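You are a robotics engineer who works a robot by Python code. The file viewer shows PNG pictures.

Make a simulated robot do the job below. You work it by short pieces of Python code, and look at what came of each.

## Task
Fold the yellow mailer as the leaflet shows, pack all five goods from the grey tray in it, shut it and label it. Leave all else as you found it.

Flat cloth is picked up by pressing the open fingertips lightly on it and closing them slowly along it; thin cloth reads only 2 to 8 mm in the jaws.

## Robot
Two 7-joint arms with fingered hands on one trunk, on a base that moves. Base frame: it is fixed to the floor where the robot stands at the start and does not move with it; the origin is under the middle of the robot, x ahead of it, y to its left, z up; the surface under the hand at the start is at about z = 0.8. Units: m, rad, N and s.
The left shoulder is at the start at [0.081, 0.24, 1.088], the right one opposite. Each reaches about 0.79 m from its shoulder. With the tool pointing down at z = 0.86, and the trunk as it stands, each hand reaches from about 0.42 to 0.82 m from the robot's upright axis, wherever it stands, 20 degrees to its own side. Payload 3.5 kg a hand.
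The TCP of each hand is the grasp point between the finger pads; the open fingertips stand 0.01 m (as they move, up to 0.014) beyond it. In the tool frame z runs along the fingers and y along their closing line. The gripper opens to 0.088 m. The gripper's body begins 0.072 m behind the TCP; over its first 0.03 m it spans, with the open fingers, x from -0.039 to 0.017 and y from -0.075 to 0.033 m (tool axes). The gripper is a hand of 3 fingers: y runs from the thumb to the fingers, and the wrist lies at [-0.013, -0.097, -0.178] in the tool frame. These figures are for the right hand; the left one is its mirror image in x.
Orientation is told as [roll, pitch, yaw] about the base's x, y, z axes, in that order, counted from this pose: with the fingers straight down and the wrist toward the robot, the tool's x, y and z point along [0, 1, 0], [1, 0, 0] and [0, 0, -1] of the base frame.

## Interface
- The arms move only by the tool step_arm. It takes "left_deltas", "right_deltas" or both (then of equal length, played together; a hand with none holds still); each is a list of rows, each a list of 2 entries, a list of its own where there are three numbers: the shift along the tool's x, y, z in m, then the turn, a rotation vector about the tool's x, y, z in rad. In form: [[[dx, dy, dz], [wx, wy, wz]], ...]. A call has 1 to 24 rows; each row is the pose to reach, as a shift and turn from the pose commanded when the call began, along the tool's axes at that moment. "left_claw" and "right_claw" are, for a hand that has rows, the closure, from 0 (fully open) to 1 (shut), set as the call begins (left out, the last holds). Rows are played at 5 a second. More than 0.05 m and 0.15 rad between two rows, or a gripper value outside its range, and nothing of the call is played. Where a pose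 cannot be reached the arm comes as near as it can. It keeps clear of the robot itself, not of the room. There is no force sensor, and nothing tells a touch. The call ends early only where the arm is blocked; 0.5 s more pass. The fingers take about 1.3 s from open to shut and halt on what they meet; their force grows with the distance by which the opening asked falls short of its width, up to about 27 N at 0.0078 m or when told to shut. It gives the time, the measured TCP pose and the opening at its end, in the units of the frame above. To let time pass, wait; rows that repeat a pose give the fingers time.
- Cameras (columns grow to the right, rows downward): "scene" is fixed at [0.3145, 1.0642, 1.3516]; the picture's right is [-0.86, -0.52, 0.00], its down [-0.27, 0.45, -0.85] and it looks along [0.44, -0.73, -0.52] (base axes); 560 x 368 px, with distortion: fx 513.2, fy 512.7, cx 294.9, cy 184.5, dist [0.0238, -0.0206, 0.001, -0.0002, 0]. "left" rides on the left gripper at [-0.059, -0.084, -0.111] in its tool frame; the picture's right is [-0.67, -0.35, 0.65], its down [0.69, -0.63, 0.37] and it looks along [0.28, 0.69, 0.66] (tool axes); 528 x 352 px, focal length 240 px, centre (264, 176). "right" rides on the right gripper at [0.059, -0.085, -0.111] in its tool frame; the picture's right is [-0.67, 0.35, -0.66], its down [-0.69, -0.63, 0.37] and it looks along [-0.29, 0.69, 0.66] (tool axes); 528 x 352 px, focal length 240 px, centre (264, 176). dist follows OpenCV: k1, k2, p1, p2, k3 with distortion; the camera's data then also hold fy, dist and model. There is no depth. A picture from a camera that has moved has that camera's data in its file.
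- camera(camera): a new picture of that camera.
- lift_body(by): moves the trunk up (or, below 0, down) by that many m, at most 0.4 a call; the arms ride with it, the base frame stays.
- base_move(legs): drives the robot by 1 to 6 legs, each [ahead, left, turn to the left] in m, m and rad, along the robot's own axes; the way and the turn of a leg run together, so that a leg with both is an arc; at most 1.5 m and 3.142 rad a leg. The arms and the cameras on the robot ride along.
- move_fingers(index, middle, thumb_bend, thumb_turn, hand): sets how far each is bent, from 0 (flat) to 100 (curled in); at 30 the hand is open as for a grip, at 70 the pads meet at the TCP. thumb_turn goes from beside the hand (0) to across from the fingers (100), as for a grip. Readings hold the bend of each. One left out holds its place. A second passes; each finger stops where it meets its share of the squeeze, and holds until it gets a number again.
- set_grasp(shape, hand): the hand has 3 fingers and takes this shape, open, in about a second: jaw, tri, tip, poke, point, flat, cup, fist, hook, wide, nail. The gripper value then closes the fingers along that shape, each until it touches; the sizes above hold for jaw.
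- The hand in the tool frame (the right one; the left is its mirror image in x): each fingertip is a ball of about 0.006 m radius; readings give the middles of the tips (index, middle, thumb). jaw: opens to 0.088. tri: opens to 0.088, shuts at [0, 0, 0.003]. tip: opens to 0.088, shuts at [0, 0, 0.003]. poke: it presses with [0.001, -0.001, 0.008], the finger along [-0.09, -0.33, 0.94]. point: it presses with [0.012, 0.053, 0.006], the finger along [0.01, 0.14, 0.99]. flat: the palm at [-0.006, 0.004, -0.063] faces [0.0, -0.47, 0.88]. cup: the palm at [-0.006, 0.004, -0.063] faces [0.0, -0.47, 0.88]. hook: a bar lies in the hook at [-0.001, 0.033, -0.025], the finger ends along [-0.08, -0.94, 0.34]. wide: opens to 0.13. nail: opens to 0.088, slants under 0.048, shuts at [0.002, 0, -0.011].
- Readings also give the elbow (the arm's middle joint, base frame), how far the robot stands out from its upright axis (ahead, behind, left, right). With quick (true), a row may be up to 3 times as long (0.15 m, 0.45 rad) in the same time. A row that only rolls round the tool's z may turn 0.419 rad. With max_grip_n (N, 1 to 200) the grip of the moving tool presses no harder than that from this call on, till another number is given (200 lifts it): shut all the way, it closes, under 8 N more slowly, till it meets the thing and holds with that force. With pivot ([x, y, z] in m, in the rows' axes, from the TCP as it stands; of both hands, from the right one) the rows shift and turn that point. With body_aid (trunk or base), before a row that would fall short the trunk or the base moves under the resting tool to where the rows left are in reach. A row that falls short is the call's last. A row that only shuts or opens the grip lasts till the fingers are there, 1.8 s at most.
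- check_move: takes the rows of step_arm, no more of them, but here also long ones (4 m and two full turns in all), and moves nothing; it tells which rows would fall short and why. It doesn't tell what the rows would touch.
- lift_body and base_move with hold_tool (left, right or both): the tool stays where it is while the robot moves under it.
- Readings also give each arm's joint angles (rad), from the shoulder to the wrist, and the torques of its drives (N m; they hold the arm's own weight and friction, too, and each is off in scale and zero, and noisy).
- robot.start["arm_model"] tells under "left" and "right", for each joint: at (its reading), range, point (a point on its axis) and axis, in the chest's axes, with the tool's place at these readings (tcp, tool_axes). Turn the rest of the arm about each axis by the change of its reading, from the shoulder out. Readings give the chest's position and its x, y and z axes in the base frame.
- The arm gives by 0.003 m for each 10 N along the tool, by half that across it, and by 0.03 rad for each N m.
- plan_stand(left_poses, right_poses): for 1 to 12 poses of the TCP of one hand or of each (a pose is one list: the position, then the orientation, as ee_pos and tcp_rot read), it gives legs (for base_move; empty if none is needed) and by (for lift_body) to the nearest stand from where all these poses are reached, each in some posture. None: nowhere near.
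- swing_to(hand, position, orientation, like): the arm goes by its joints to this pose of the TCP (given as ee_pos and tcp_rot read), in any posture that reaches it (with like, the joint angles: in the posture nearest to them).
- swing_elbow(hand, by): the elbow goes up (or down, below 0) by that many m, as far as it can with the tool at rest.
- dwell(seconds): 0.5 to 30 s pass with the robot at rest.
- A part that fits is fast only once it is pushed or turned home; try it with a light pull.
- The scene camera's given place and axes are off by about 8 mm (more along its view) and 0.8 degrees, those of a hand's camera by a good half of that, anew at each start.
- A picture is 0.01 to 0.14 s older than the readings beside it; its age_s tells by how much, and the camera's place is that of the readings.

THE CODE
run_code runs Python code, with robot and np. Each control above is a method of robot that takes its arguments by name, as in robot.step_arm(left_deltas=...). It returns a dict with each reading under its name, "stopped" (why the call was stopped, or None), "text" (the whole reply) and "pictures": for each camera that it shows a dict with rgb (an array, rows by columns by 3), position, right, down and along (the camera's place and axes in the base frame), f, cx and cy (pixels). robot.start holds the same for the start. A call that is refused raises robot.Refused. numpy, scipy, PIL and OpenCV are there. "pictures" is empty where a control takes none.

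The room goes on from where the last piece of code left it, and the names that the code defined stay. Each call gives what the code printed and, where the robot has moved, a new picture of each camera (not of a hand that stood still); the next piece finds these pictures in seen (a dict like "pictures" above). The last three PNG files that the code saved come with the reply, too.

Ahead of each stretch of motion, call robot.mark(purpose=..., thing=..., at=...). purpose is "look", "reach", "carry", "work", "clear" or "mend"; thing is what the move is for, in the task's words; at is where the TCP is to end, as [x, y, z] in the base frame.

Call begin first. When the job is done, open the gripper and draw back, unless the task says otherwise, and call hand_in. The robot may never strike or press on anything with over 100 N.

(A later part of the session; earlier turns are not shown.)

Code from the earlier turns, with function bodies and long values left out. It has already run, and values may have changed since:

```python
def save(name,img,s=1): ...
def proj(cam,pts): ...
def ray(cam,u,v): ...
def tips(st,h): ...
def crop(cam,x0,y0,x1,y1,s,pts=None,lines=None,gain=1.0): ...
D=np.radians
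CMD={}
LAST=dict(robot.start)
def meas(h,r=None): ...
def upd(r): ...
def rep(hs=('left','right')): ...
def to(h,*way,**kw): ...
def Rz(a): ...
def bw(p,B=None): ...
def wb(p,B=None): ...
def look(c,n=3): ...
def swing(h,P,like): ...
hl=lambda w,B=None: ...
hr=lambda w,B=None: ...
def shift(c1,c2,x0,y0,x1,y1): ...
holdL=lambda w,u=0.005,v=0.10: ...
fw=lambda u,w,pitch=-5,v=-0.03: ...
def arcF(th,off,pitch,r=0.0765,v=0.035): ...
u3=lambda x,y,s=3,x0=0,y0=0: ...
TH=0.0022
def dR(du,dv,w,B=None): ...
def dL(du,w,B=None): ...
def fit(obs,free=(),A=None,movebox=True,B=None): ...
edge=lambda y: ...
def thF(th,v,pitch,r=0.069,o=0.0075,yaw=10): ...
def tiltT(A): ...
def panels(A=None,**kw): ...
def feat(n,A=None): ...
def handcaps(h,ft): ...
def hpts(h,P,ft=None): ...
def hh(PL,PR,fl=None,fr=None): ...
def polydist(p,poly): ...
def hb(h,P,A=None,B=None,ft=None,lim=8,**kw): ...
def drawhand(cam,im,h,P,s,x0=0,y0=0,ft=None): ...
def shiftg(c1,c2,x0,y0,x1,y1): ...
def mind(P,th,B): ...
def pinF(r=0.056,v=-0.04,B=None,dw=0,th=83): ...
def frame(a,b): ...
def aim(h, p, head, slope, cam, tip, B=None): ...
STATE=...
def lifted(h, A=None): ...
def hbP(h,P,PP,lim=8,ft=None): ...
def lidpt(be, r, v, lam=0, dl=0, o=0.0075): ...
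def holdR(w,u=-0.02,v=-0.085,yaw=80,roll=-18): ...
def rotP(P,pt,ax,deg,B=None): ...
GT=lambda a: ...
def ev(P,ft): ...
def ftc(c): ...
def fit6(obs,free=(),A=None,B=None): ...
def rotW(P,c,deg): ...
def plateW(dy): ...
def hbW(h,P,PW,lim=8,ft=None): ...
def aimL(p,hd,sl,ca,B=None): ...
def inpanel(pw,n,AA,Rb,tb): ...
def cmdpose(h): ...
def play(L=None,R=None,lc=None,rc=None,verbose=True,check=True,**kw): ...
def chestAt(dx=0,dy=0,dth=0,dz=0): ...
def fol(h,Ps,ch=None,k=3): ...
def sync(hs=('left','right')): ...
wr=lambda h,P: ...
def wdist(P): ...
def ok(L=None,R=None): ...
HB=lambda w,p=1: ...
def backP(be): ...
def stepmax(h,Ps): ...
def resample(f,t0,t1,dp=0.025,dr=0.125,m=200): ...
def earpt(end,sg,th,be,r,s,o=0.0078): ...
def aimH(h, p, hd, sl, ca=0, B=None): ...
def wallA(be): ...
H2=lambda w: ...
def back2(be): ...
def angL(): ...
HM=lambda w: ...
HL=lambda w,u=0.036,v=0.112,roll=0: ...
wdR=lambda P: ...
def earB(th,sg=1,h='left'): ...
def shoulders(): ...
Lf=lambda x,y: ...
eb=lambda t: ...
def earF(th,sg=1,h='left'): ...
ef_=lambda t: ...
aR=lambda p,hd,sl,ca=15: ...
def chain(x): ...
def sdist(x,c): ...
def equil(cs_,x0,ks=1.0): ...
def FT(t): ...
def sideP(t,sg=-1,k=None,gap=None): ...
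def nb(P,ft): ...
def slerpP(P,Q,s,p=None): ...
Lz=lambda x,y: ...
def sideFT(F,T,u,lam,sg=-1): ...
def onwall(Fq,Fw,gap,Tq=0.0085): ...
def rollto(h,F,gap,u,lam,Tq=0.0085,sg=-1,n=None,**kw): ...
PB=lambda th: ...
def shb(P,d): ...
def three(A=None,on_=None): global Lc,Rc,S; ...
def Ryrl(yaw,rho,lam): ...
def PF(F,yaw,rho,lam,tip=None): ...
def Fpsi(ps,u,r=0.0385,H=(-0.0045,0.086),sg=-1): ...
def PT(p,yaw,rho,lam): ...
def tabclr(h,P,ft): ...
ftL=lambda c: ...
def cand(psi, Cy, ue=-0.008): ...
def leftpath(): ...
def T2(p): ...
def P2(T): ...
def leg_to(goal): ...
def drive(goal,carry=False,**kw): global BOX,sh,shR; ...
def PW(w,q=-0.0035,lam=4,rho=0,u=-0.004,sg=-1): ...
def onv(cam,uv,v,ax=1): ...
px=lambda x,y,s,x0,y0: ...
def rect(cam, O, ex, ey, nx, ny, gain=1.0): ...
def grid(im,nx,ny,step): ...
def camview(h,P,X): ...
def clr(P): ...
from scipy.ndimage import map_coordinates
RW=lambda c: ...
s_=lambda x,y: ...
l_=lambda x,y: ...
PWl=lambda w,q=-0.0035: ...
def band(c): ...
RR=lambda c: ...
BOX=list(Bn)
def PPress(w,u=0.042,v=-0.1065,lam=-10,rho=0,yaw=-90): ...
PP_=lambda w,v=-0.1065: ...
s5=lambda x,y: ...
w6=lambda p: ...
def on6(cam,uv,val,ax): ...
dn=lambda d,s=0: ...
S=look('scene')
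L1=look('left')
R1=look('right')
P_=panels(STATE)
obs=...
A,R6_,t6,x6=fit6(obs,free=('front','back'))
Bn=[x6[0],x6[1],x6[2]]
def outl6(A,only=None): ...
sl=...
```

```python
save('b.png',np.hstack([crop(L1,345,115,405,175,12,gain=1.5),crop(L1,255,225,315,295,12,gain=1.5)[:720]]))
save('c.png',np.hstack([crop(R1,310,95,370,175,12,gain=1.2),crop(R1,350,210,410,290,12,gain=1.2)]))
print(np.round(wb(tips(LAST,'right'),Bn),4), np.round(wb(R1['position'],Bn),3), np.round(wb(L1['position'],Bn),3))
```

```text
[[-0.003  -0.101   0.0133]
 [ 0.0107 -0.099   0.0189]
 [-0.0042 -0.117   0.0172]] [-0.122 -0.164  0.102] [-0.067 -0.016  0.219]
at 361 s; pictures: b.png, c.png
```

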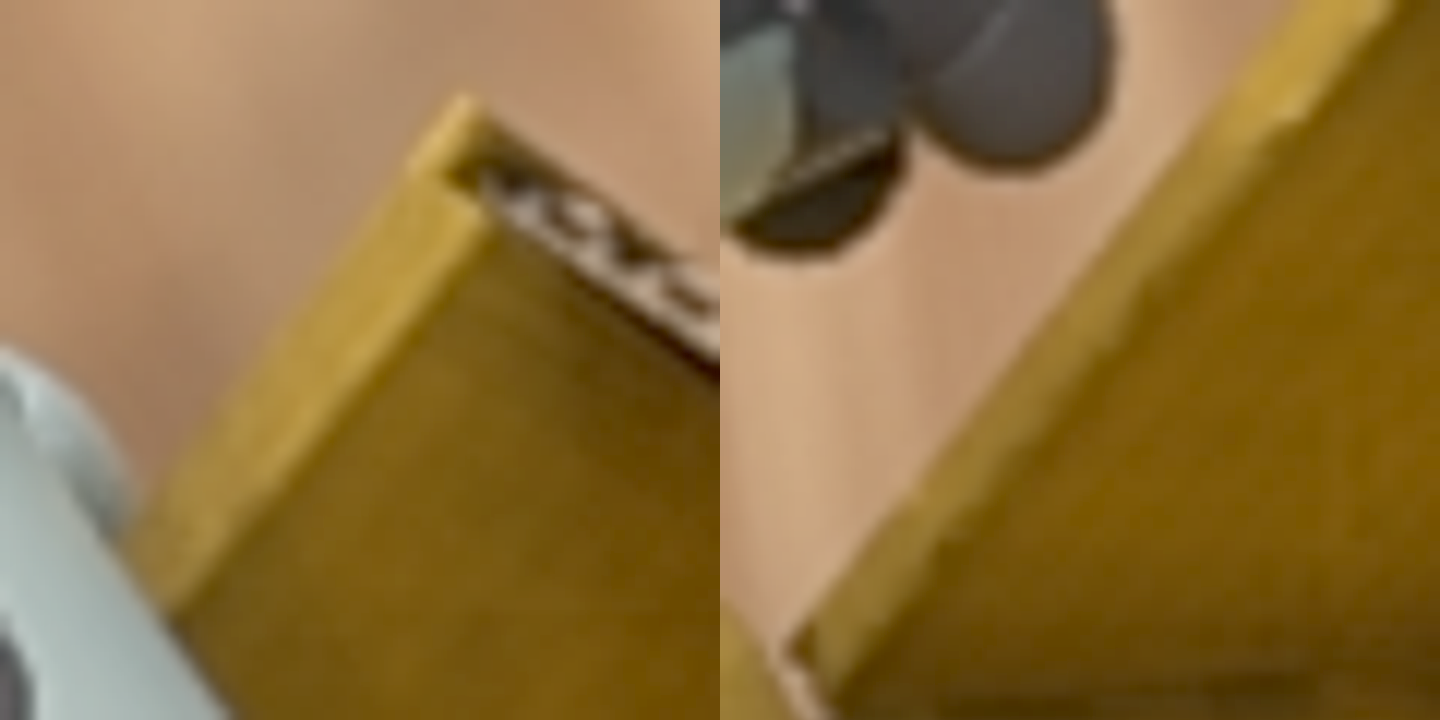

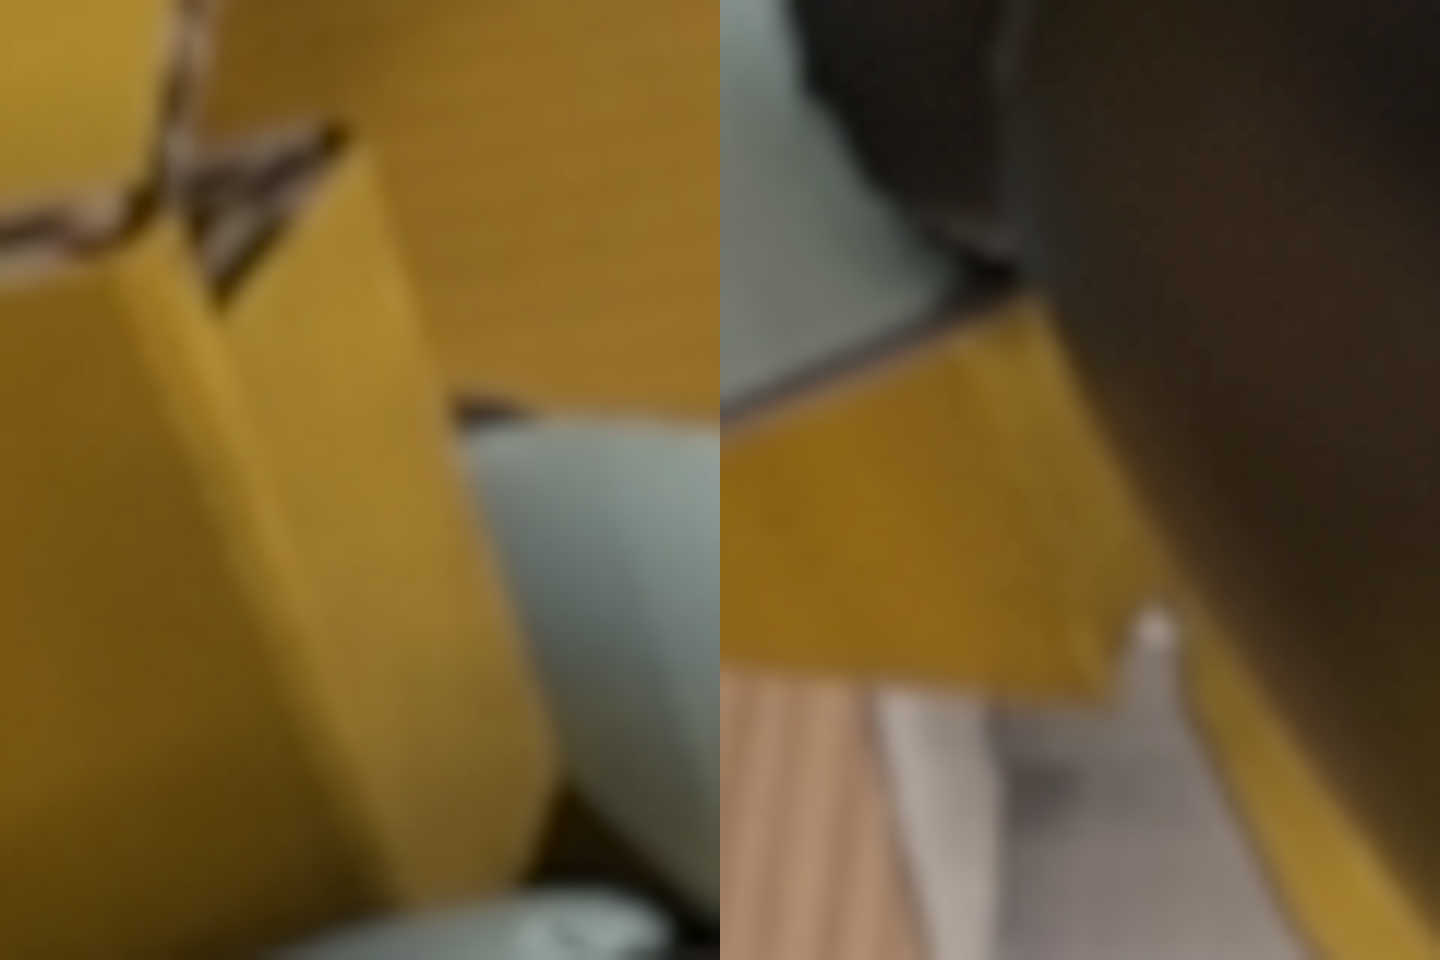

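```python
def tri2(o):
    Am=np.zeros((3,3));b=np.zeros(3)
    for c,uv in o:
        d=np.array(ray(c,*uv)).ravel();d/=np.linalg.norm(d);M=np.eye(3)-np.outer(d,d);Am+=M;b+=M@np.array(c['position'])
    p=np.linalg.solve(Am,b);return p,[np.round(proj(c,p)[0]-uv,1) for c,uv in o]
for nm,r,l in [('ridge',(362,142),(478,205)),('outer top',(160,215),(465,95)),('spine outer',(222,315),(432,170))]:
    p,res=tri2([(R1,px(*r,12,310,95)),(L1,px(*l,12,345,115))]);print(nm,np.round(p,4),np.round(wb(p,Bn),4),res)
p,res=tri2([(R1,px(1105-720,705,12,350,210)),(L1,px(790-720,645,12,255,225))]);print('outer back top',np.round(p,4),np.round(wb(p,Bn),4),res)
BOXold=list(BOX);BOX[:]=Bn
for q in [(362,142),(222,315),(340,130),(205,280),(160,215),(115,265)]: print(q,np.round(onv(R1,px(*q,12,310,95),-0.074,0),4))
print('cFR',np.round(onv(R1,px(105,318,4.5,130,80),0.0,2),4))
print('slots',np.round(onv(L1,px(780,555,5.5,250,110),TH,2),4),np.round(onv(L1,px(470,882,5.5,250,110),TH,2),4),'corner',np.round(onv(L1,px(400,935,5.5,250,110),TH,2),4))
```

```text
ridge [0.4655 0.0735 0.886 ] [-0.0705 -0.1041  0.086 ] [array([1.4, 2.5]), array([ 1.6, -0.4])]
outer top [0.4651 0.0656 0.8829] [-0.0748 -0.1107  0.0829] [array([1.9, 3.3]), array([ 2. , -0.6])]
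spine outer [0.4681 0.0686 0.883 ] [-0.0708 -0.1096  0.083 ] [array([1.3, 2.2]), array([ 1.4, -0.3])]
outer back top [0.5988 0.1424 0.8811] [ 0.0794 -0.112   0.0811] [array([0.5, 0.5]), array([0.5, 0.2])]
(362, 142) [-0.074  -0.107   0.0867]
(222, 315) [-0.074  -0.1121  0.0837]
(340, 130) [-0.074  -0.1064  0.0861]
(205, 280) [-0.074  -0.1108  0.0832]
(160, 215) [-0.074  -0.1081  0.0818]
(115, 265) [-0.074  -0.1096  0.0808]
cFR [-0.0739 -0.1095  0.    ]
slots [-0.0206 -0.1051  0.0022] [ 0.0604 -0.1048  0.0022] corner [ 0.0796 -0.1073  0.0022]
at 361 s; pictures: none, as the robot has not moved
```

```python
c=bw((0.004,0,0),Bn);Bn2=[c[0],c[1],Bn[2]-D(0.5)]
# keep the right wall where it was measured
BOX[:]=Bn2
STATE.update(front=91,back=90,lid=-8,dL=15)
for q in [(478,205),(330,420),(185,605)]: print(np.round(onv(L1,px(*q,12,345,115),0.0855,2),4))
for q in [(1385,5),(1305,120),(1150,280),(940,550),(840,690)]: print(np.round(onv(L1,px(q[0]-720,q[1],12,255,225),0.085,2),4))
print('L now',np.round(wb(CMD['left'][0]),4))
th=np.array([0,-0.022,0.005]);ft=[[-0.005,0.062,-0.003],[0.009,0.062,-0.003],list(th)]
def PTh(w,u=0.04,v=-0.1055,rho=-4,lam=-6,th=None):
    th=TH_T if th is None else th
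    R=Rz(BOX[2])@Ryrl(-90,rho,lam);return (bw((u,v,w+0.006))-R@th,R)
TH_T=th
PRm=meas('right')
for lam in (-3,-6,-10):
  for u in (0.035,0.045):
    P=PTh(0.083,u=u,lam=lam);print(lam,u,hh(P,PRm,fl=ft),hb('left',P,STATE,ft=ft,lim=12),round(wdist(P),3),ok(L=[P]))
print(hh(CMD['left'],PRm),hh(CMD['left'],PRm,fl=ft))
```

```text
[-0.0729 -0.1058  0.0855]
[-0.0608 -0.1045  0.0855]
[-0.0493 -0.1042  0.0855]
[ 0.0048 -0.1049  0.085 ]
[ 0.0138 -0.1041  0.085 ]
[ 0.0299 -0.1054  0.085 ]
[ 0.056  -0.1048  0.085 ]
[ 0.0698 -0.1038  0.085 ]
L now [ 0.0055 -0.0977  0.1215]
-3 0.035 (28, 'palm', 'ring') {'eBR:th3': 8, 'sR:th3': 3, 'pR:th3': 1, 'iR:th3': 1} 0.522 OK
-3 0.045 (37, 'palm', 'ring') {'lid:ring': 5, 'lid:wrist': 11, 'tuck:ring': 10, 'tuck:wrist': 9, 'eBR:th3': 8, 'sR:th3': 3, 'pR:th3': 1, 'iR:th3': 1, 'dR:ring': 10} 0.531 OK
-6 0.035 (24, 'palm', 'ring') {'eBR:th3': 8, 'sR:th3': 3, 'pR:th3': 1, 'iR:th3': 1} 0.514 OK
-6 0.045 (34, 'palm', 'ring') {'lid:ring': 12, 'eBR:th3': 8, 'sR:th3': 3, 'pR:th3': 1, 'iR:th3': 1} 0.522 OK
-10 0.035 (19, 'palm', 'ring') {'eBR:th3': 8, 'sR:th3': 3, 'pR:th3': 1, 'iR:th3': 1} 0.503 OK
-10 0.045 (29, 'palm', 'ring') {'eBR:th3': 8, 'sR:th3': 3, 'pR:th3': 1, 'iR:th3': 1} 0.511 OK
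(11, 'ix3', 'palm') (0, 'ix2', 'ring')
at 361 s; pictures: scene
```

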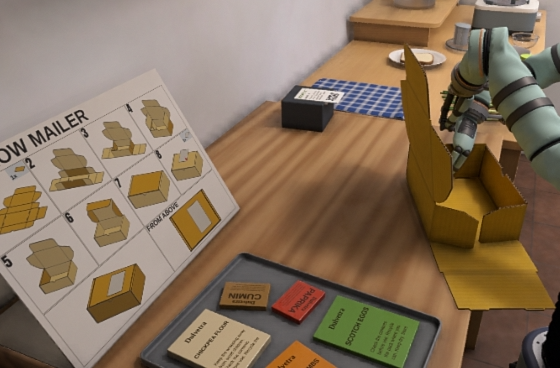

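```python
P=PTh(0.096,u=0.04)
robot.mark(purpose='reach',thing='top of the right inner wall of the mailer',at=[float(a) for a in P[0]])
mid=PTh(0.112,u=0.036,v=-0.095)
play(L=to('left',mid,P,dp=0.015),lc=0.68,max_grip_n=200)
r=upd(robot.move_fingers(index=18,middle=18,thumb_bend=55,hand='left'))
print(LAST['left_fingertips'],LAST['left_bend']);rep()
print(np.round(wb(tips(LAST,'left')),4))
S=look('scene');L1=look('left');R1=look('right')
tp=tips(LAST,'left')[2]
rid=[bw([(u,-0.1045,0.0855) for u in (-.074,.074)])]
save('b.png',crop(L1,150,110,450,310,4.4,gain=1.4,lines=rid,pts=[tp,tp-[0,0,.006]]))
save('c.png',crop(R1,280,80,480,290,4.5,gain=1.2,lines=rid,pts=[tp]))
save('a.png',crop(S,400,80,520,200,7,gain=1.2,lines=rid,pts=[tp]))
```

```text
left p [0.5773 0.1086 0.9057] err mm [ 2.3 -1.2  0.3] rot [ 0.005  0.005 -0.004] gap 0.0397 bend [51.0, 51.0, 53.0, 100.0] tq [14.66, 2.27, 5.27, 2.68, 0.05, 0.33, 0.09]
[[-0.0074, 0.063, -0.0041], [0.009, 0.0669, -0.0002], [-0.0008, -0.0241, 0.0029]] [20.0, 18.0, 60.0, 99.0]
  left p [0.5773 0.1086 0.9059] err mm [ 2.3 -1.2  0.5] rot [ 0.004  0.003 -0.003] gap 0.0714 bend [20.0, 18.0, 60.0, 99.0] tq [14.88, 2.68, 5.35, 2.71, 0.17, 0.27, 0.13]
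  right p [0.5284 0.101  0.8177] err mm [ 3.  -2.2  0.8] rot [ 0.008  0.005 -0.   ] gap 0.0134 bend [67.0, 63.0, 67.0, 100.0] tq [6.11, 2.42, 3.0, 3.53, -0.06, 0.06, -0.13]
[[ 0.0329 -0.193   0.1045]
 [ 0.0496 -0.1968  0.102 ]
 [ 0.0404 -0.1057  0.1047]]
at 364 s; pictures: scene, left, b.png, c.png, a.png
```

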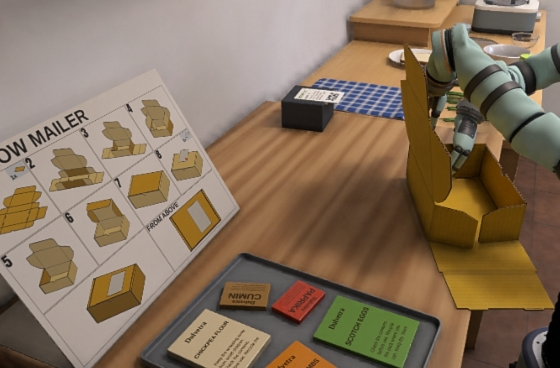

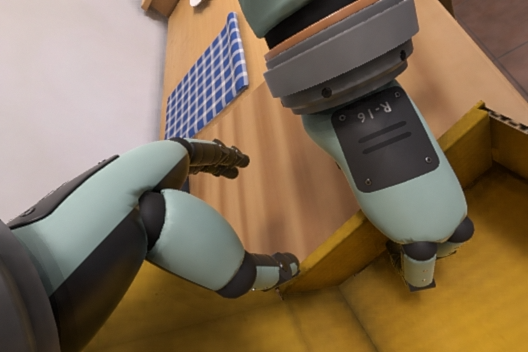

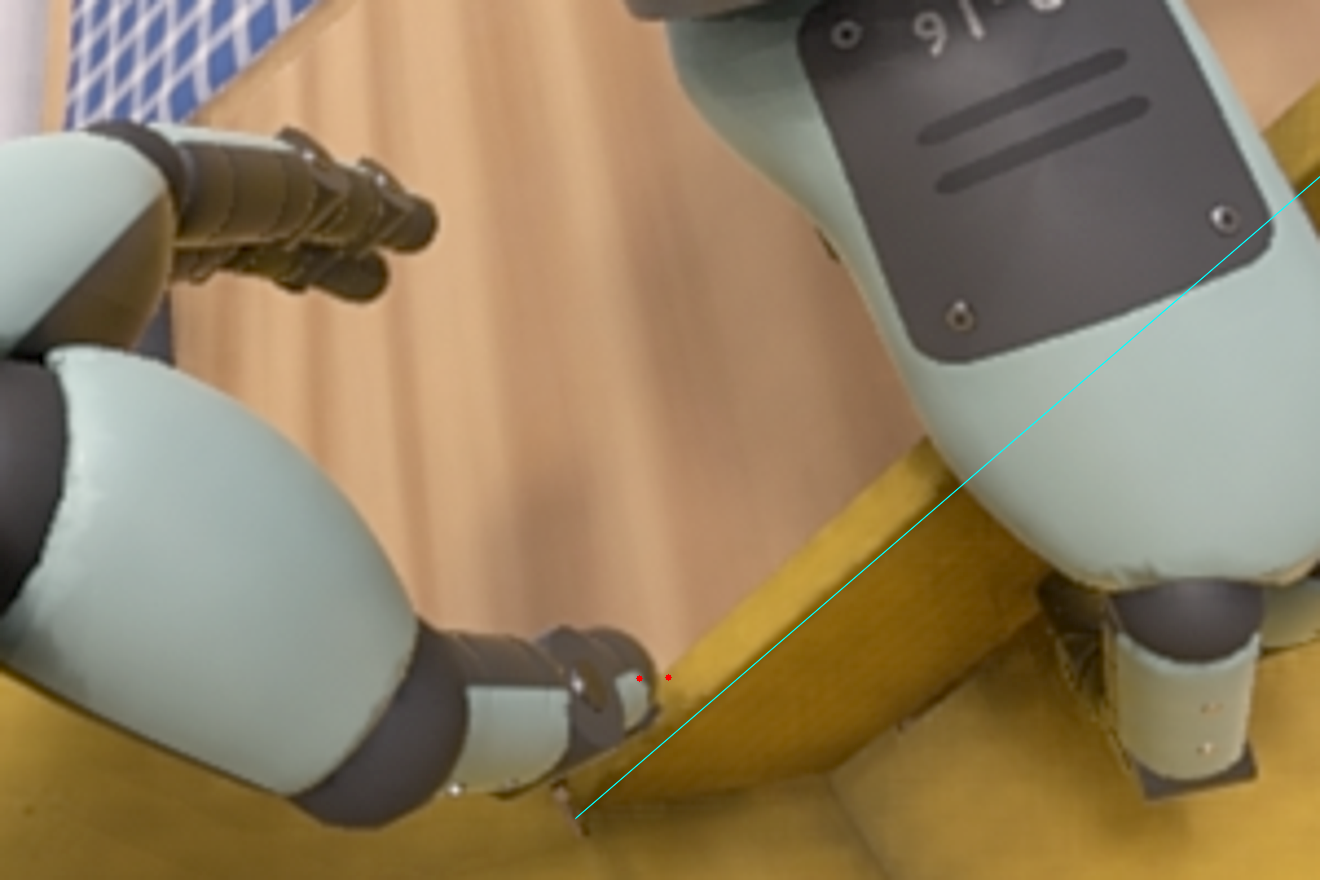

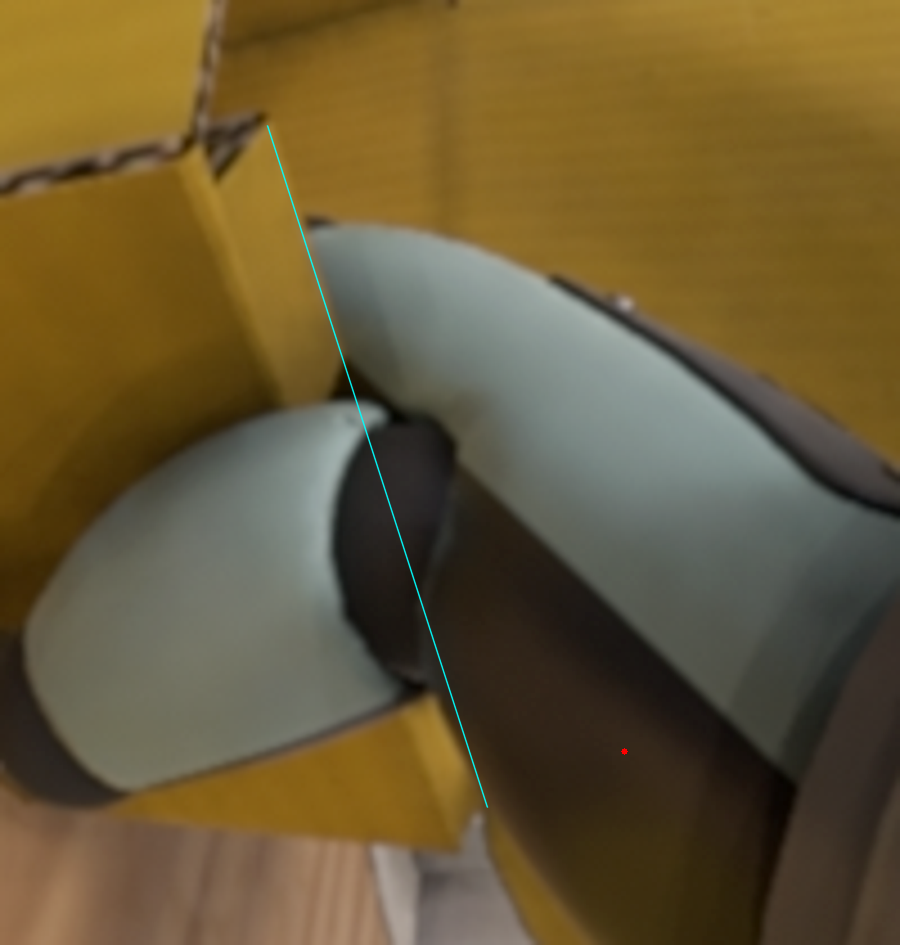

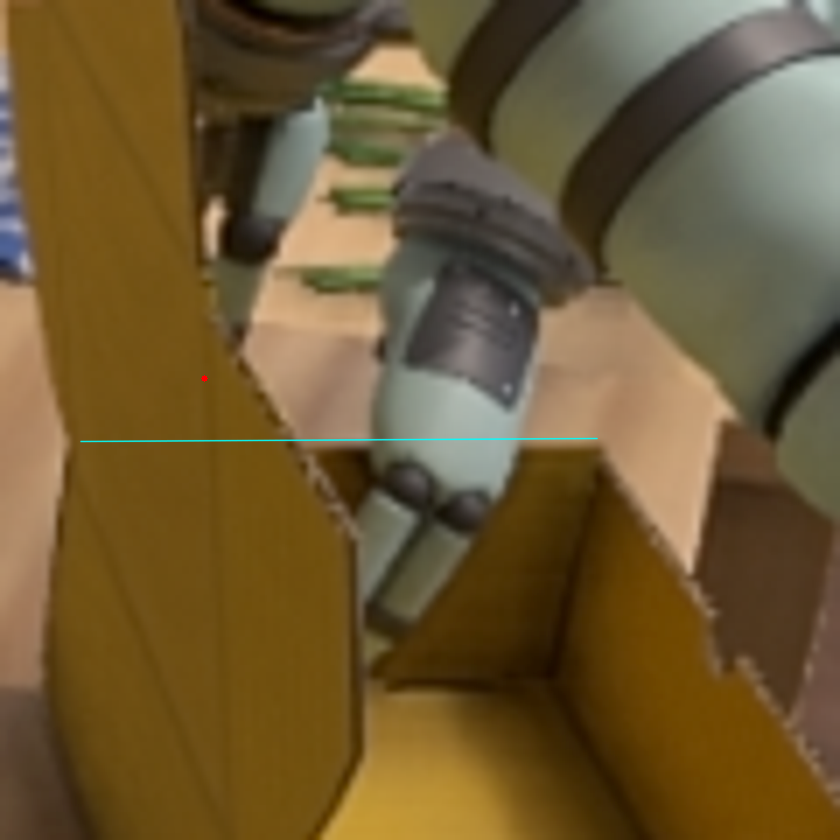

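```python
tp=tips(LAST,'left')
print(np.round(proj(L1,tp),1), 'seen', px(408,222,4.4,150,110),px(360,275,4.4,150,110),px(610,675,4.4,150,110))
raw=seen['left'] if 'left' in seen else None
if raw is not None: print('raw',np.round(proj(raw,tp),1))
def circ(cam,p,r=0.006):
    d=p-cam['position'];d/=np.linalg.norm(d);a=np.cross(d,[0,0,1]);a/=np.linalg.norm(a);b=np.cross(d,a);return np.array([p+r*(np.cos(t)*a+np.sin(t)*b) for t in np.linspace(0,2*np.pi,30)])
save('b.png',np.hstack([crop(L1,205,125,275,195,10,gain=1.8,lines=[circ(L1,p) for p in tp]),crop(L1,250,230,320,300,10,gain=1.8,lines=[circ(L1,p) for p in tp])]))
tr=tips(LAST,'right')
save('c.png',crop(R1,220,190,300,270,10,gain=1.8,lines=[circ(R1,p) for p in tr[2:]]))
```

```text
[[246.7 157.1]
 [235.5 170.5]
 [295.  263.7]] seen [242.3409 160.0682] [231.4318 172.1136] [288.25   263.0227]
raw [[246.9 153.3]
 [235.9 166.8]
 [294.7 254.9]]
at 364 s; pictures: b.png, c.png
```

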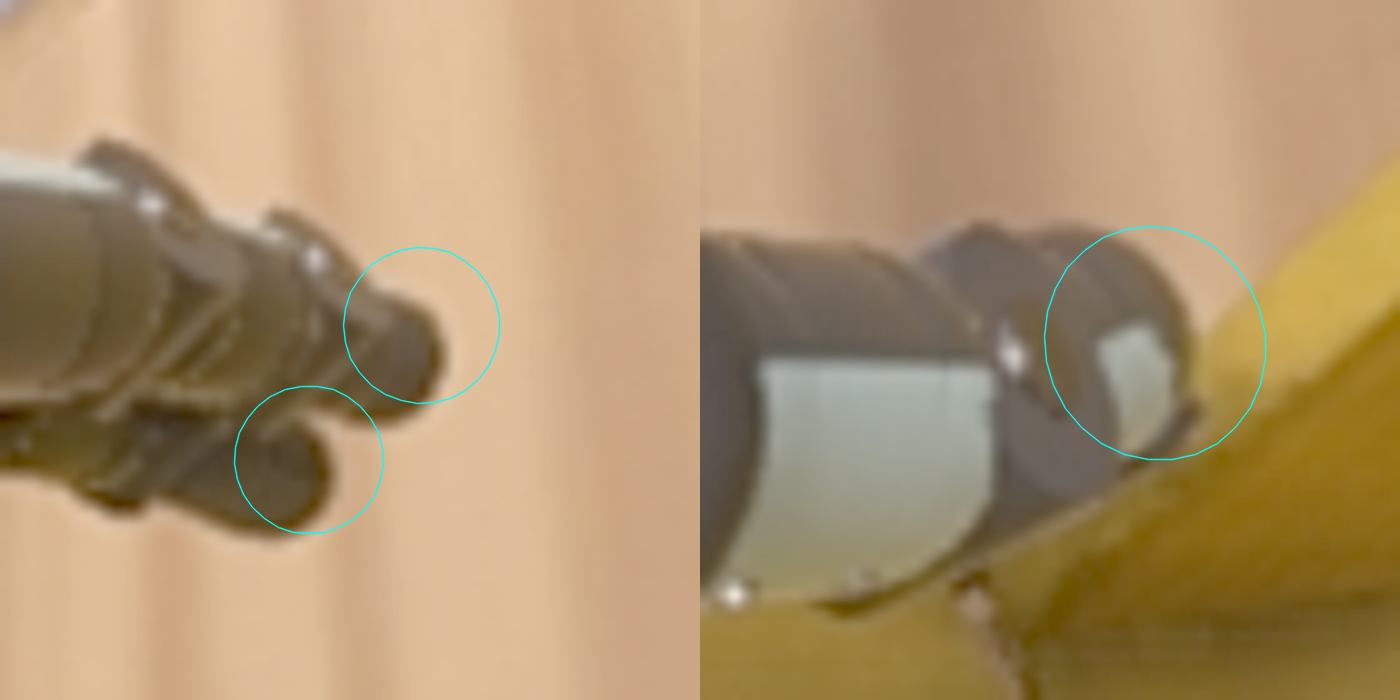

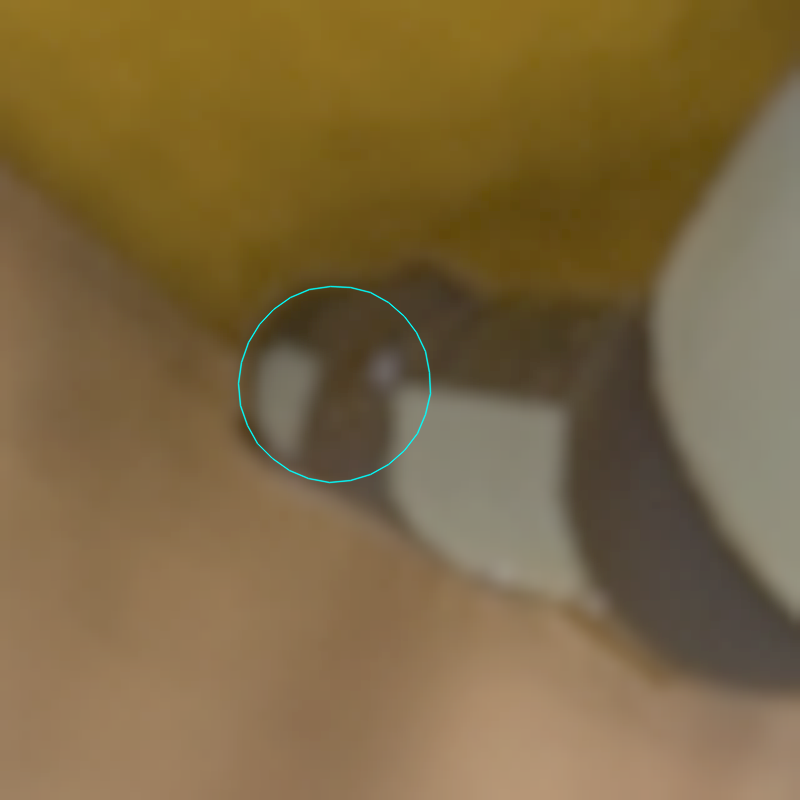

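```python
def LC(c,a=0.0040,b=-0.0008):
    d=dict(c);d['position']=np.array(c['position'])+a*np.array(c['right'])+b*np.array(c['down']);return d
L2=LC(L1);print(np.round(proj(L2,tp),1))
save('b.png',crop(L1,270,200,380,310,10,gain=1.3))
```

```text
[[241.5 158.2]
 [230.6 171.5]
 [287.7 265.2]]
at 364 s; pictures: b.png
```

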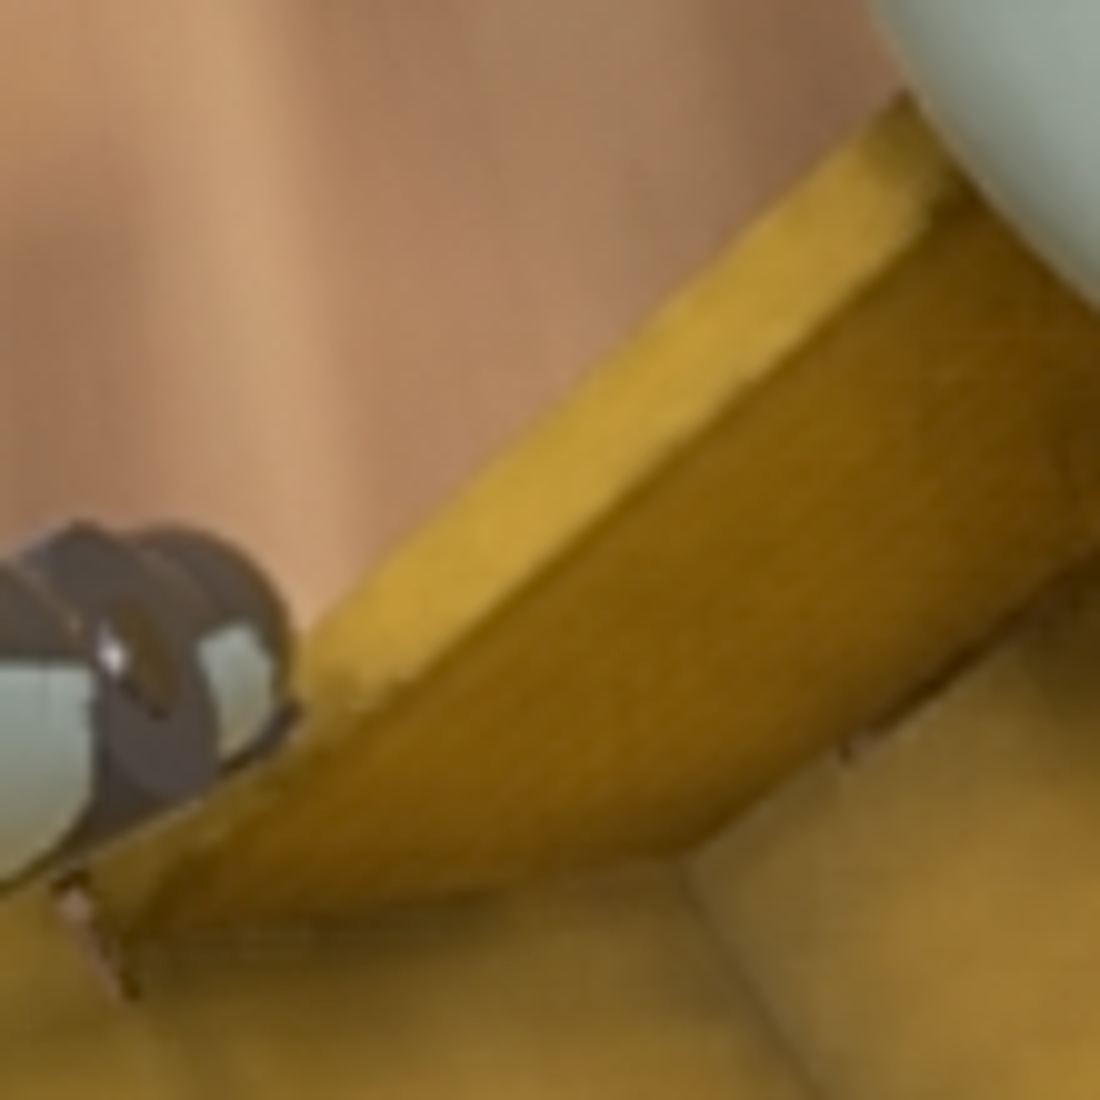

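```python
print('cam',np.round(wb(L2['position']),3))
for cam in (L1,L2):
    for w in (0.083,0.0855): print('inner',w,[np.round(onv(cam,px(*q,10,270,200),w,2)[:2],4).tolist() for q in [(915,232),(600,512),(420,668)]])
    print('outer',[np.round(onv(cam,px(*q,10,270,200),0.082,2)[:2],4).tolist() for q in [(850,140),(560,400),(330,605)]])
    print('slot',[np.round(onv(cam,px(*q,10,270,200),TH,2)[:2],4).tolist() for q in [(848,762),(1000,645)]])
```

```text
cam [-0.033 -0.059  0.215]
inner 0.083 [[0.0033, -0.1067], [0.0286, -0.1064], [0.0444, -0.1065]]
inner 0.0855 [[0.0026, -0.1058], [0.0275, -0.1056], [0.043, -0.1056]]
outer [[0.0029, -0.1134], [0.027, -0.1134], [0.0483, -0.1135]]
slot [[0.0578, -0.105], [0.0406, -0.105]]
inner 0.083 [[-0.0004, -0.1047], [0.0245, -0.1045], [0.04, -0.1045]]
inner 0.0855 [[-0.001, -0.1039], [0.0234, -0.1036], [0.0386, -0.1036]]
outer [[-0.0007, -0.1113], [0.023, -0.1113], [0.0439, -0.1114]]
slot [[0.0538, -0.1034], [0.0368, -0.1034]]
at 364 s; pictures: none, as the robot has not moved
```

```python
E0={h:meas(h)[0]-CMD[h][0] for h in ('left','right')};T0={h:np.array(LAST[h+'_joint torques']) for h in ('left','right')}
def force(h):
    p,R=meas(h);e=p-CMD[h][0]-E0[h];F=R@((R.T@e)/np.array([.00015,.00015,.0003]));return np.round(Rz(-BOX[2])@F,1)
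def stat(tag=''):
    global S,L1,R1
    L1=look('left');R1=look('right');S=look('scene',1)
    print(tag,'F on L (box)',force('left'),'F on R',force('right'),'band',np.round(band(R1),2),'thumbL',np.round(wb(tips(LAST,'left')[2]),4),LAST['left_bend'],'tipsR',np.round(wb(tips(LAST,'right')),4).tolist())
print(np.round(band(R1),2))
PL0=CMD['left'];PR0=CMD['right']
robot.mark(purpose='work',thing='press the top of the right inner wall down',at=[float(a) for a in PL0[0]+[0,0,-0.02]])
play(L=[shb(PL0,(0,0.0006,-d)) for d in (0.007,0.012,0.016,0.020,0.020)])
stat('20N')
save('b.png',crop(L1,260,200,400,310,8,gain=1.3));save('c.png',crop(R1,280,80,400,190,8,gain=1.2))
```

```text
[331. 349.  18.]
  left p [0.5778 0.1103 0.8909] err mm [ 3.1 -0.1  5.5] rot [ 0.01   0.002 -0.003] gap 0.0727 bend [18.0, 18.0, 60.0, 98.0] tq [10.11, 1.41, 2.32, 0.96, 0.44, -0.16, 0.24]
20N F on L (box) [10.3  5.4 17.6] F on R [-1.   1.3 -1. ] band [331.25 349.25  18.  ] thumbL [ 0.0402 -0.106   0.0895] [18.0, 18.0, 60.0, 98.0] tipsR [[-0.0067, -0.0999, 0.0136], [0.0075, -0.1009, 0.0205], [-0.0066, -0.1187, 0.0173]]
at 365 s; pictures: scene, left, b.png, c.png
```

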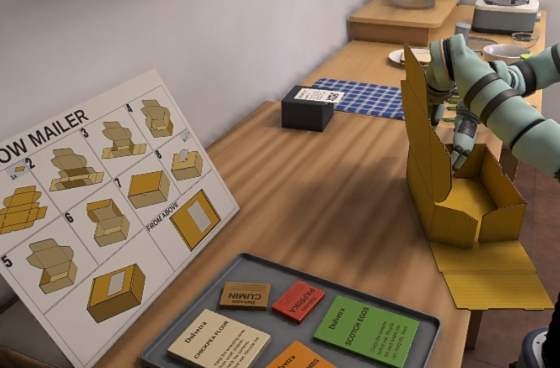

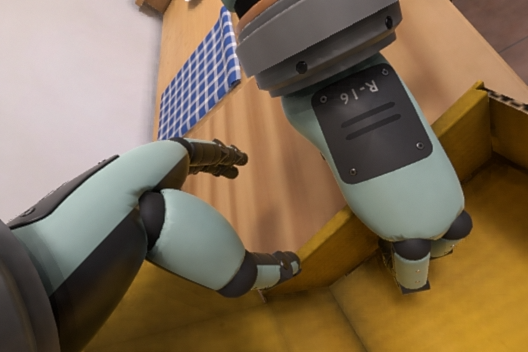

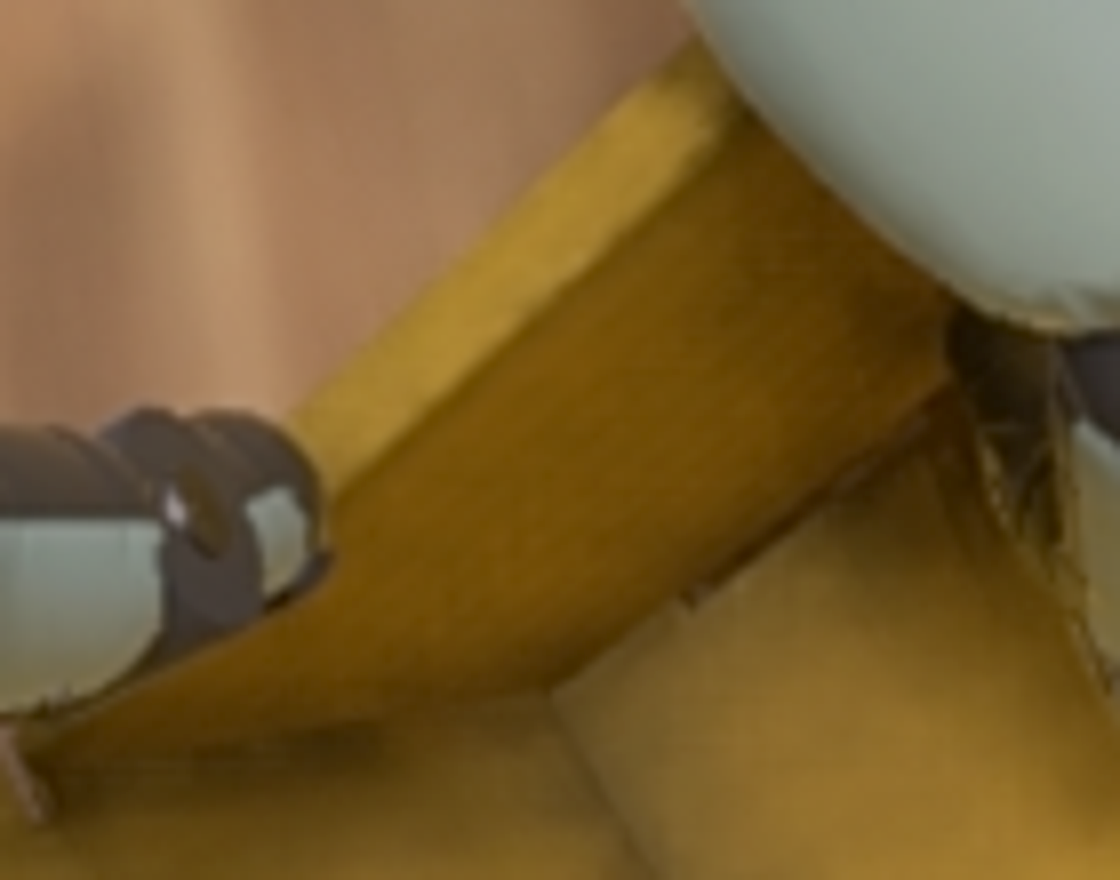

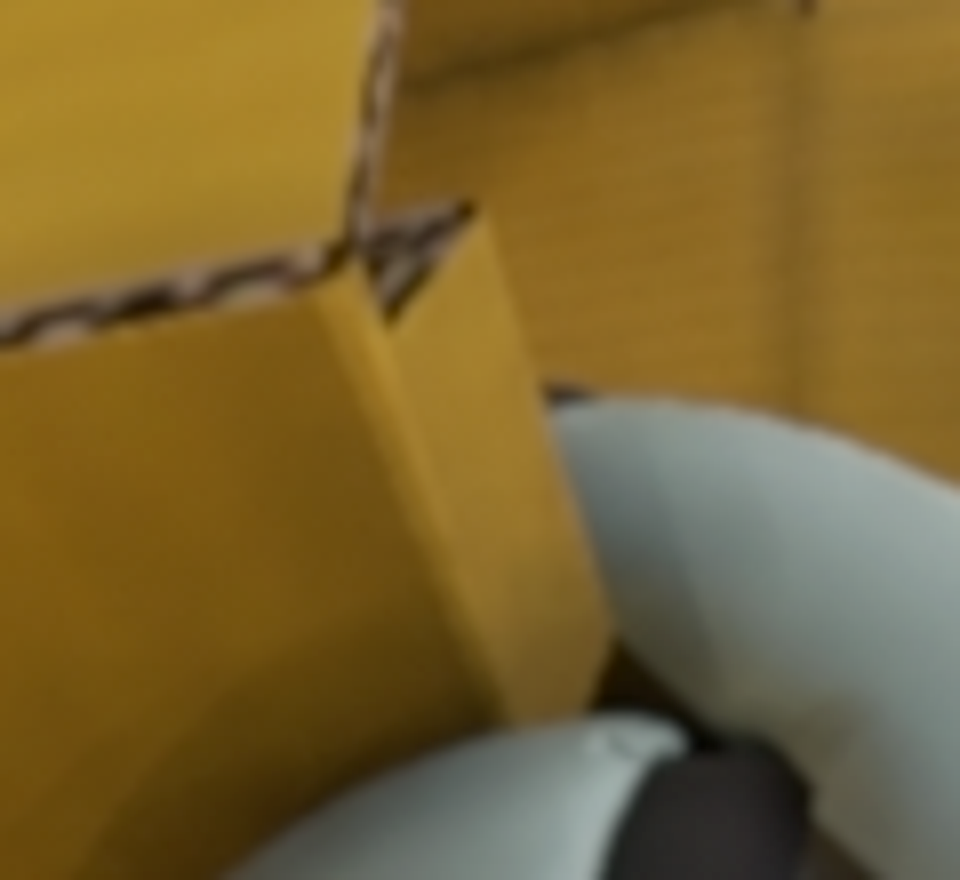

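```python
play(L=[shb(PL0,(0.001,0.0012,-d)) for d in (0.0225,0.025,0.0275,0.0275)],R=[shb(PR0,(0,0,-d)) for d in (0.001,0.002,0.0025,0.0025)])
stat('40N')
save('b.png',crop(L1,260,200,400,310,8,gain=1.3));save('c.png',crop(R1,280,80,400,190,8,gain=1.2))
```

```text
left p [0.578  0.1122 0.879 ] err mm [2.7 0.8 1.1] rot [ 0.005  0.001 -0.004] gap 0.0706 bend [18.0, 18.0, 48.0, 94.0] tq [14.9, 1.09, 5.09, 3.76, 0.51, 0.98, 0.23]
  right p [0.5306 0.0991 0.8175] err mm [ 5.2 -4.1  3.1] rot [ 0.002  0.005 -0.   ] gap 0.0154 bend [68.0, 66.0, 66.0, 100.0] tq [4.7, 0.81, 1.25, 3.44, 0.44, 0.37, -0.06]
40N F on L (box) [ 9.5 10.6  2.9] F on R [  8.1 -18.9  10.9] band [334.   351.25  17.25] thumbL [ 0.0352 -0.1055  0.0772] [18.0, 18.0, 48.0, 94.0] tipsR [[-0.0054, -0.1038, 0.0128], [0.0078, -0.1055, 0.0211], [-0.0055, -0.1216, 0.0173]]
at 367 s; pictures: scene, left, b.png, c.png
```

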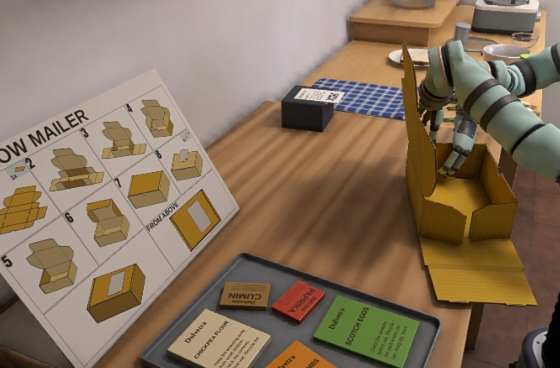

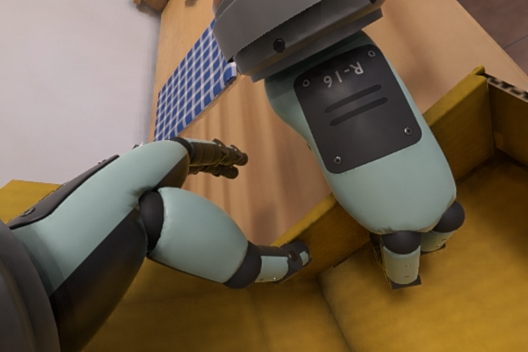

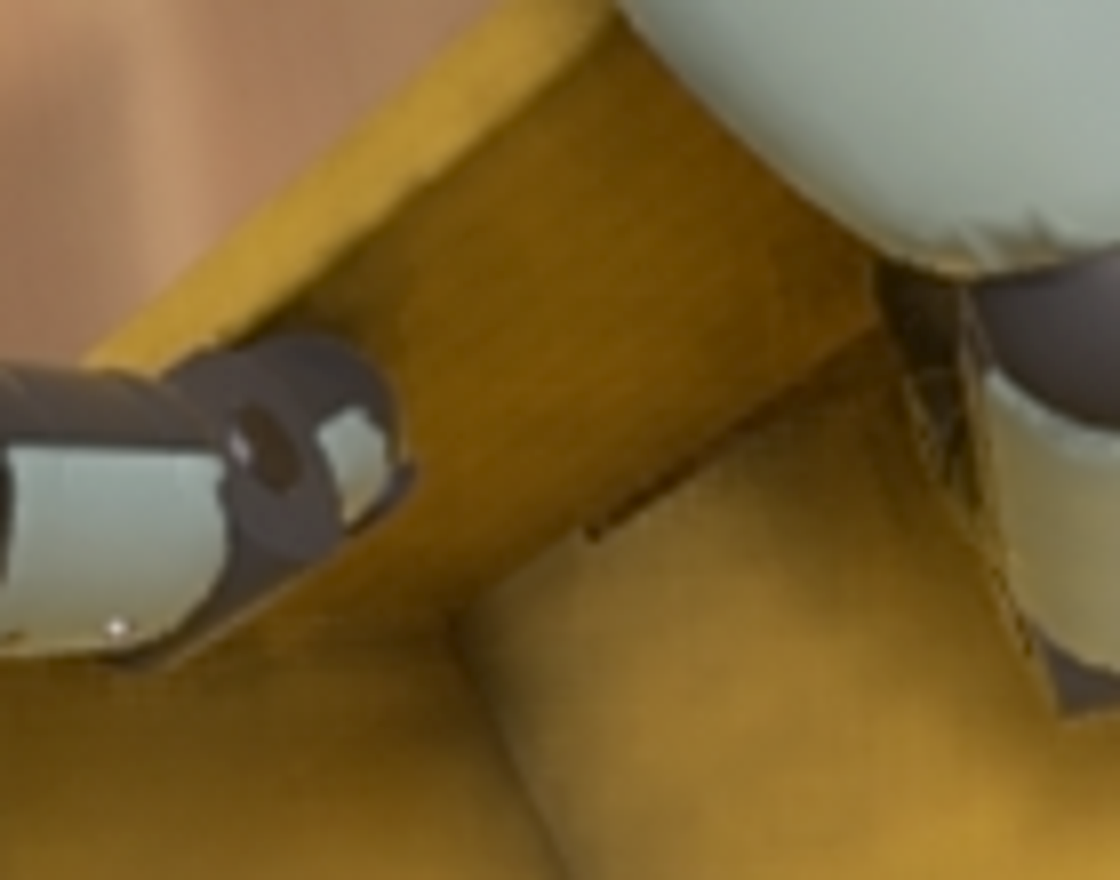

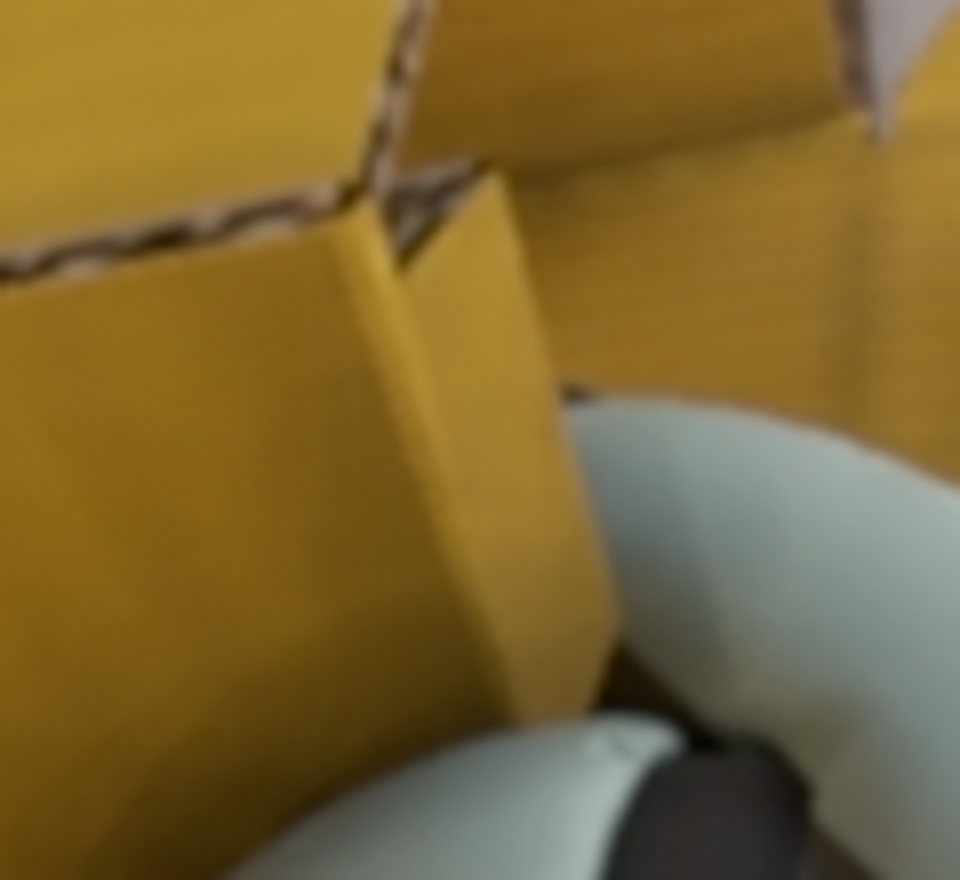

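```python
L1=look('left',8)
save('b.png',crop(L1,315,225,385,285,16,gain=1.8))
g=L1['rgb'].astype(float)
p0=px(605,530,8,260,200);p1=px(780,405,8,260,200)
d=(p1-p0)/np.linalg.norm(p1-p0);n=np.array([-d[1],d[0]])
ss=np.arange(-8,8.1,0.5)
for a,b in ((0.05,0.45),(0.5,0.95),(-0.7,-0.25)):
    pr=np.mean([[map_coordinates(g[...,k],[(p0+(p1-p0)*t)[1]+ss*n[1],(p0+(p1-p0)*t)[0]+ss*n[0]],order=3) for k in range(3)] for t in np.linspace(a,b,20)],0)
    print(a,b);print(np.round(pr).astype(int))
```

```text
0.05 0.45
[[70 68 68 67 65 64 61 60 58 58 57 55 51 45 39 37 40 51 66 77 82 82 82 82 83 84 85 86 88 88 89 90 91]
 [41 40 40 39 39 38 36 35 34 34 34 33 30 25 20 18 21 32 46 56 60 60 59 59 59 59 60 61 62 63 63 64 65]
 [ 1  1  1  2  2  2  1  1  1  3  4  5  4  1  0  0  0  5 15 22 24 22 20 19 19 19 19 19 20 20 19 19 20]]
0.5 0.95
[[67 66 65 65 64 62 60 59 57 57 56 55 51 46 41 39 40 42 45 50 52 53 53 53 54 55 56 58 59 60 61 62 62]
 [39 38 38 38 37 36 35 33 33 33 33 32 30 25 21 20 22 24 28 32 35 35 35 35 36 36 37 38 40 40 41 41 41]
 [ 0  0  1  1  1  1  1  0  0  1  3  4  3  1  0  1  1  2  5  8  9  8  7  6  6  6  6  7  8  8  8  8  8]]
-0.7 -0.25
[[65 64 62 61 59 57 55 53 52 51 51 52 56 58 58 58 59 59 60 62 63 65 66 69 71 73 75 76 77 78 79 80 81]
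 [38 37 36 36 35 33 31 31 30 30 30 33 36 39 40 40 40 41 41 42 43 44 46 48 50 51 53 54 54 55 56 57 58]
 [ 1  1  1  2  2  1  1  1  1  1  1  4  8 11 11 11 11 11 11 11 12 12 13 14 14 16 16 17 17 17 18 19 19]]
at 367 s; pictures: b.png
```

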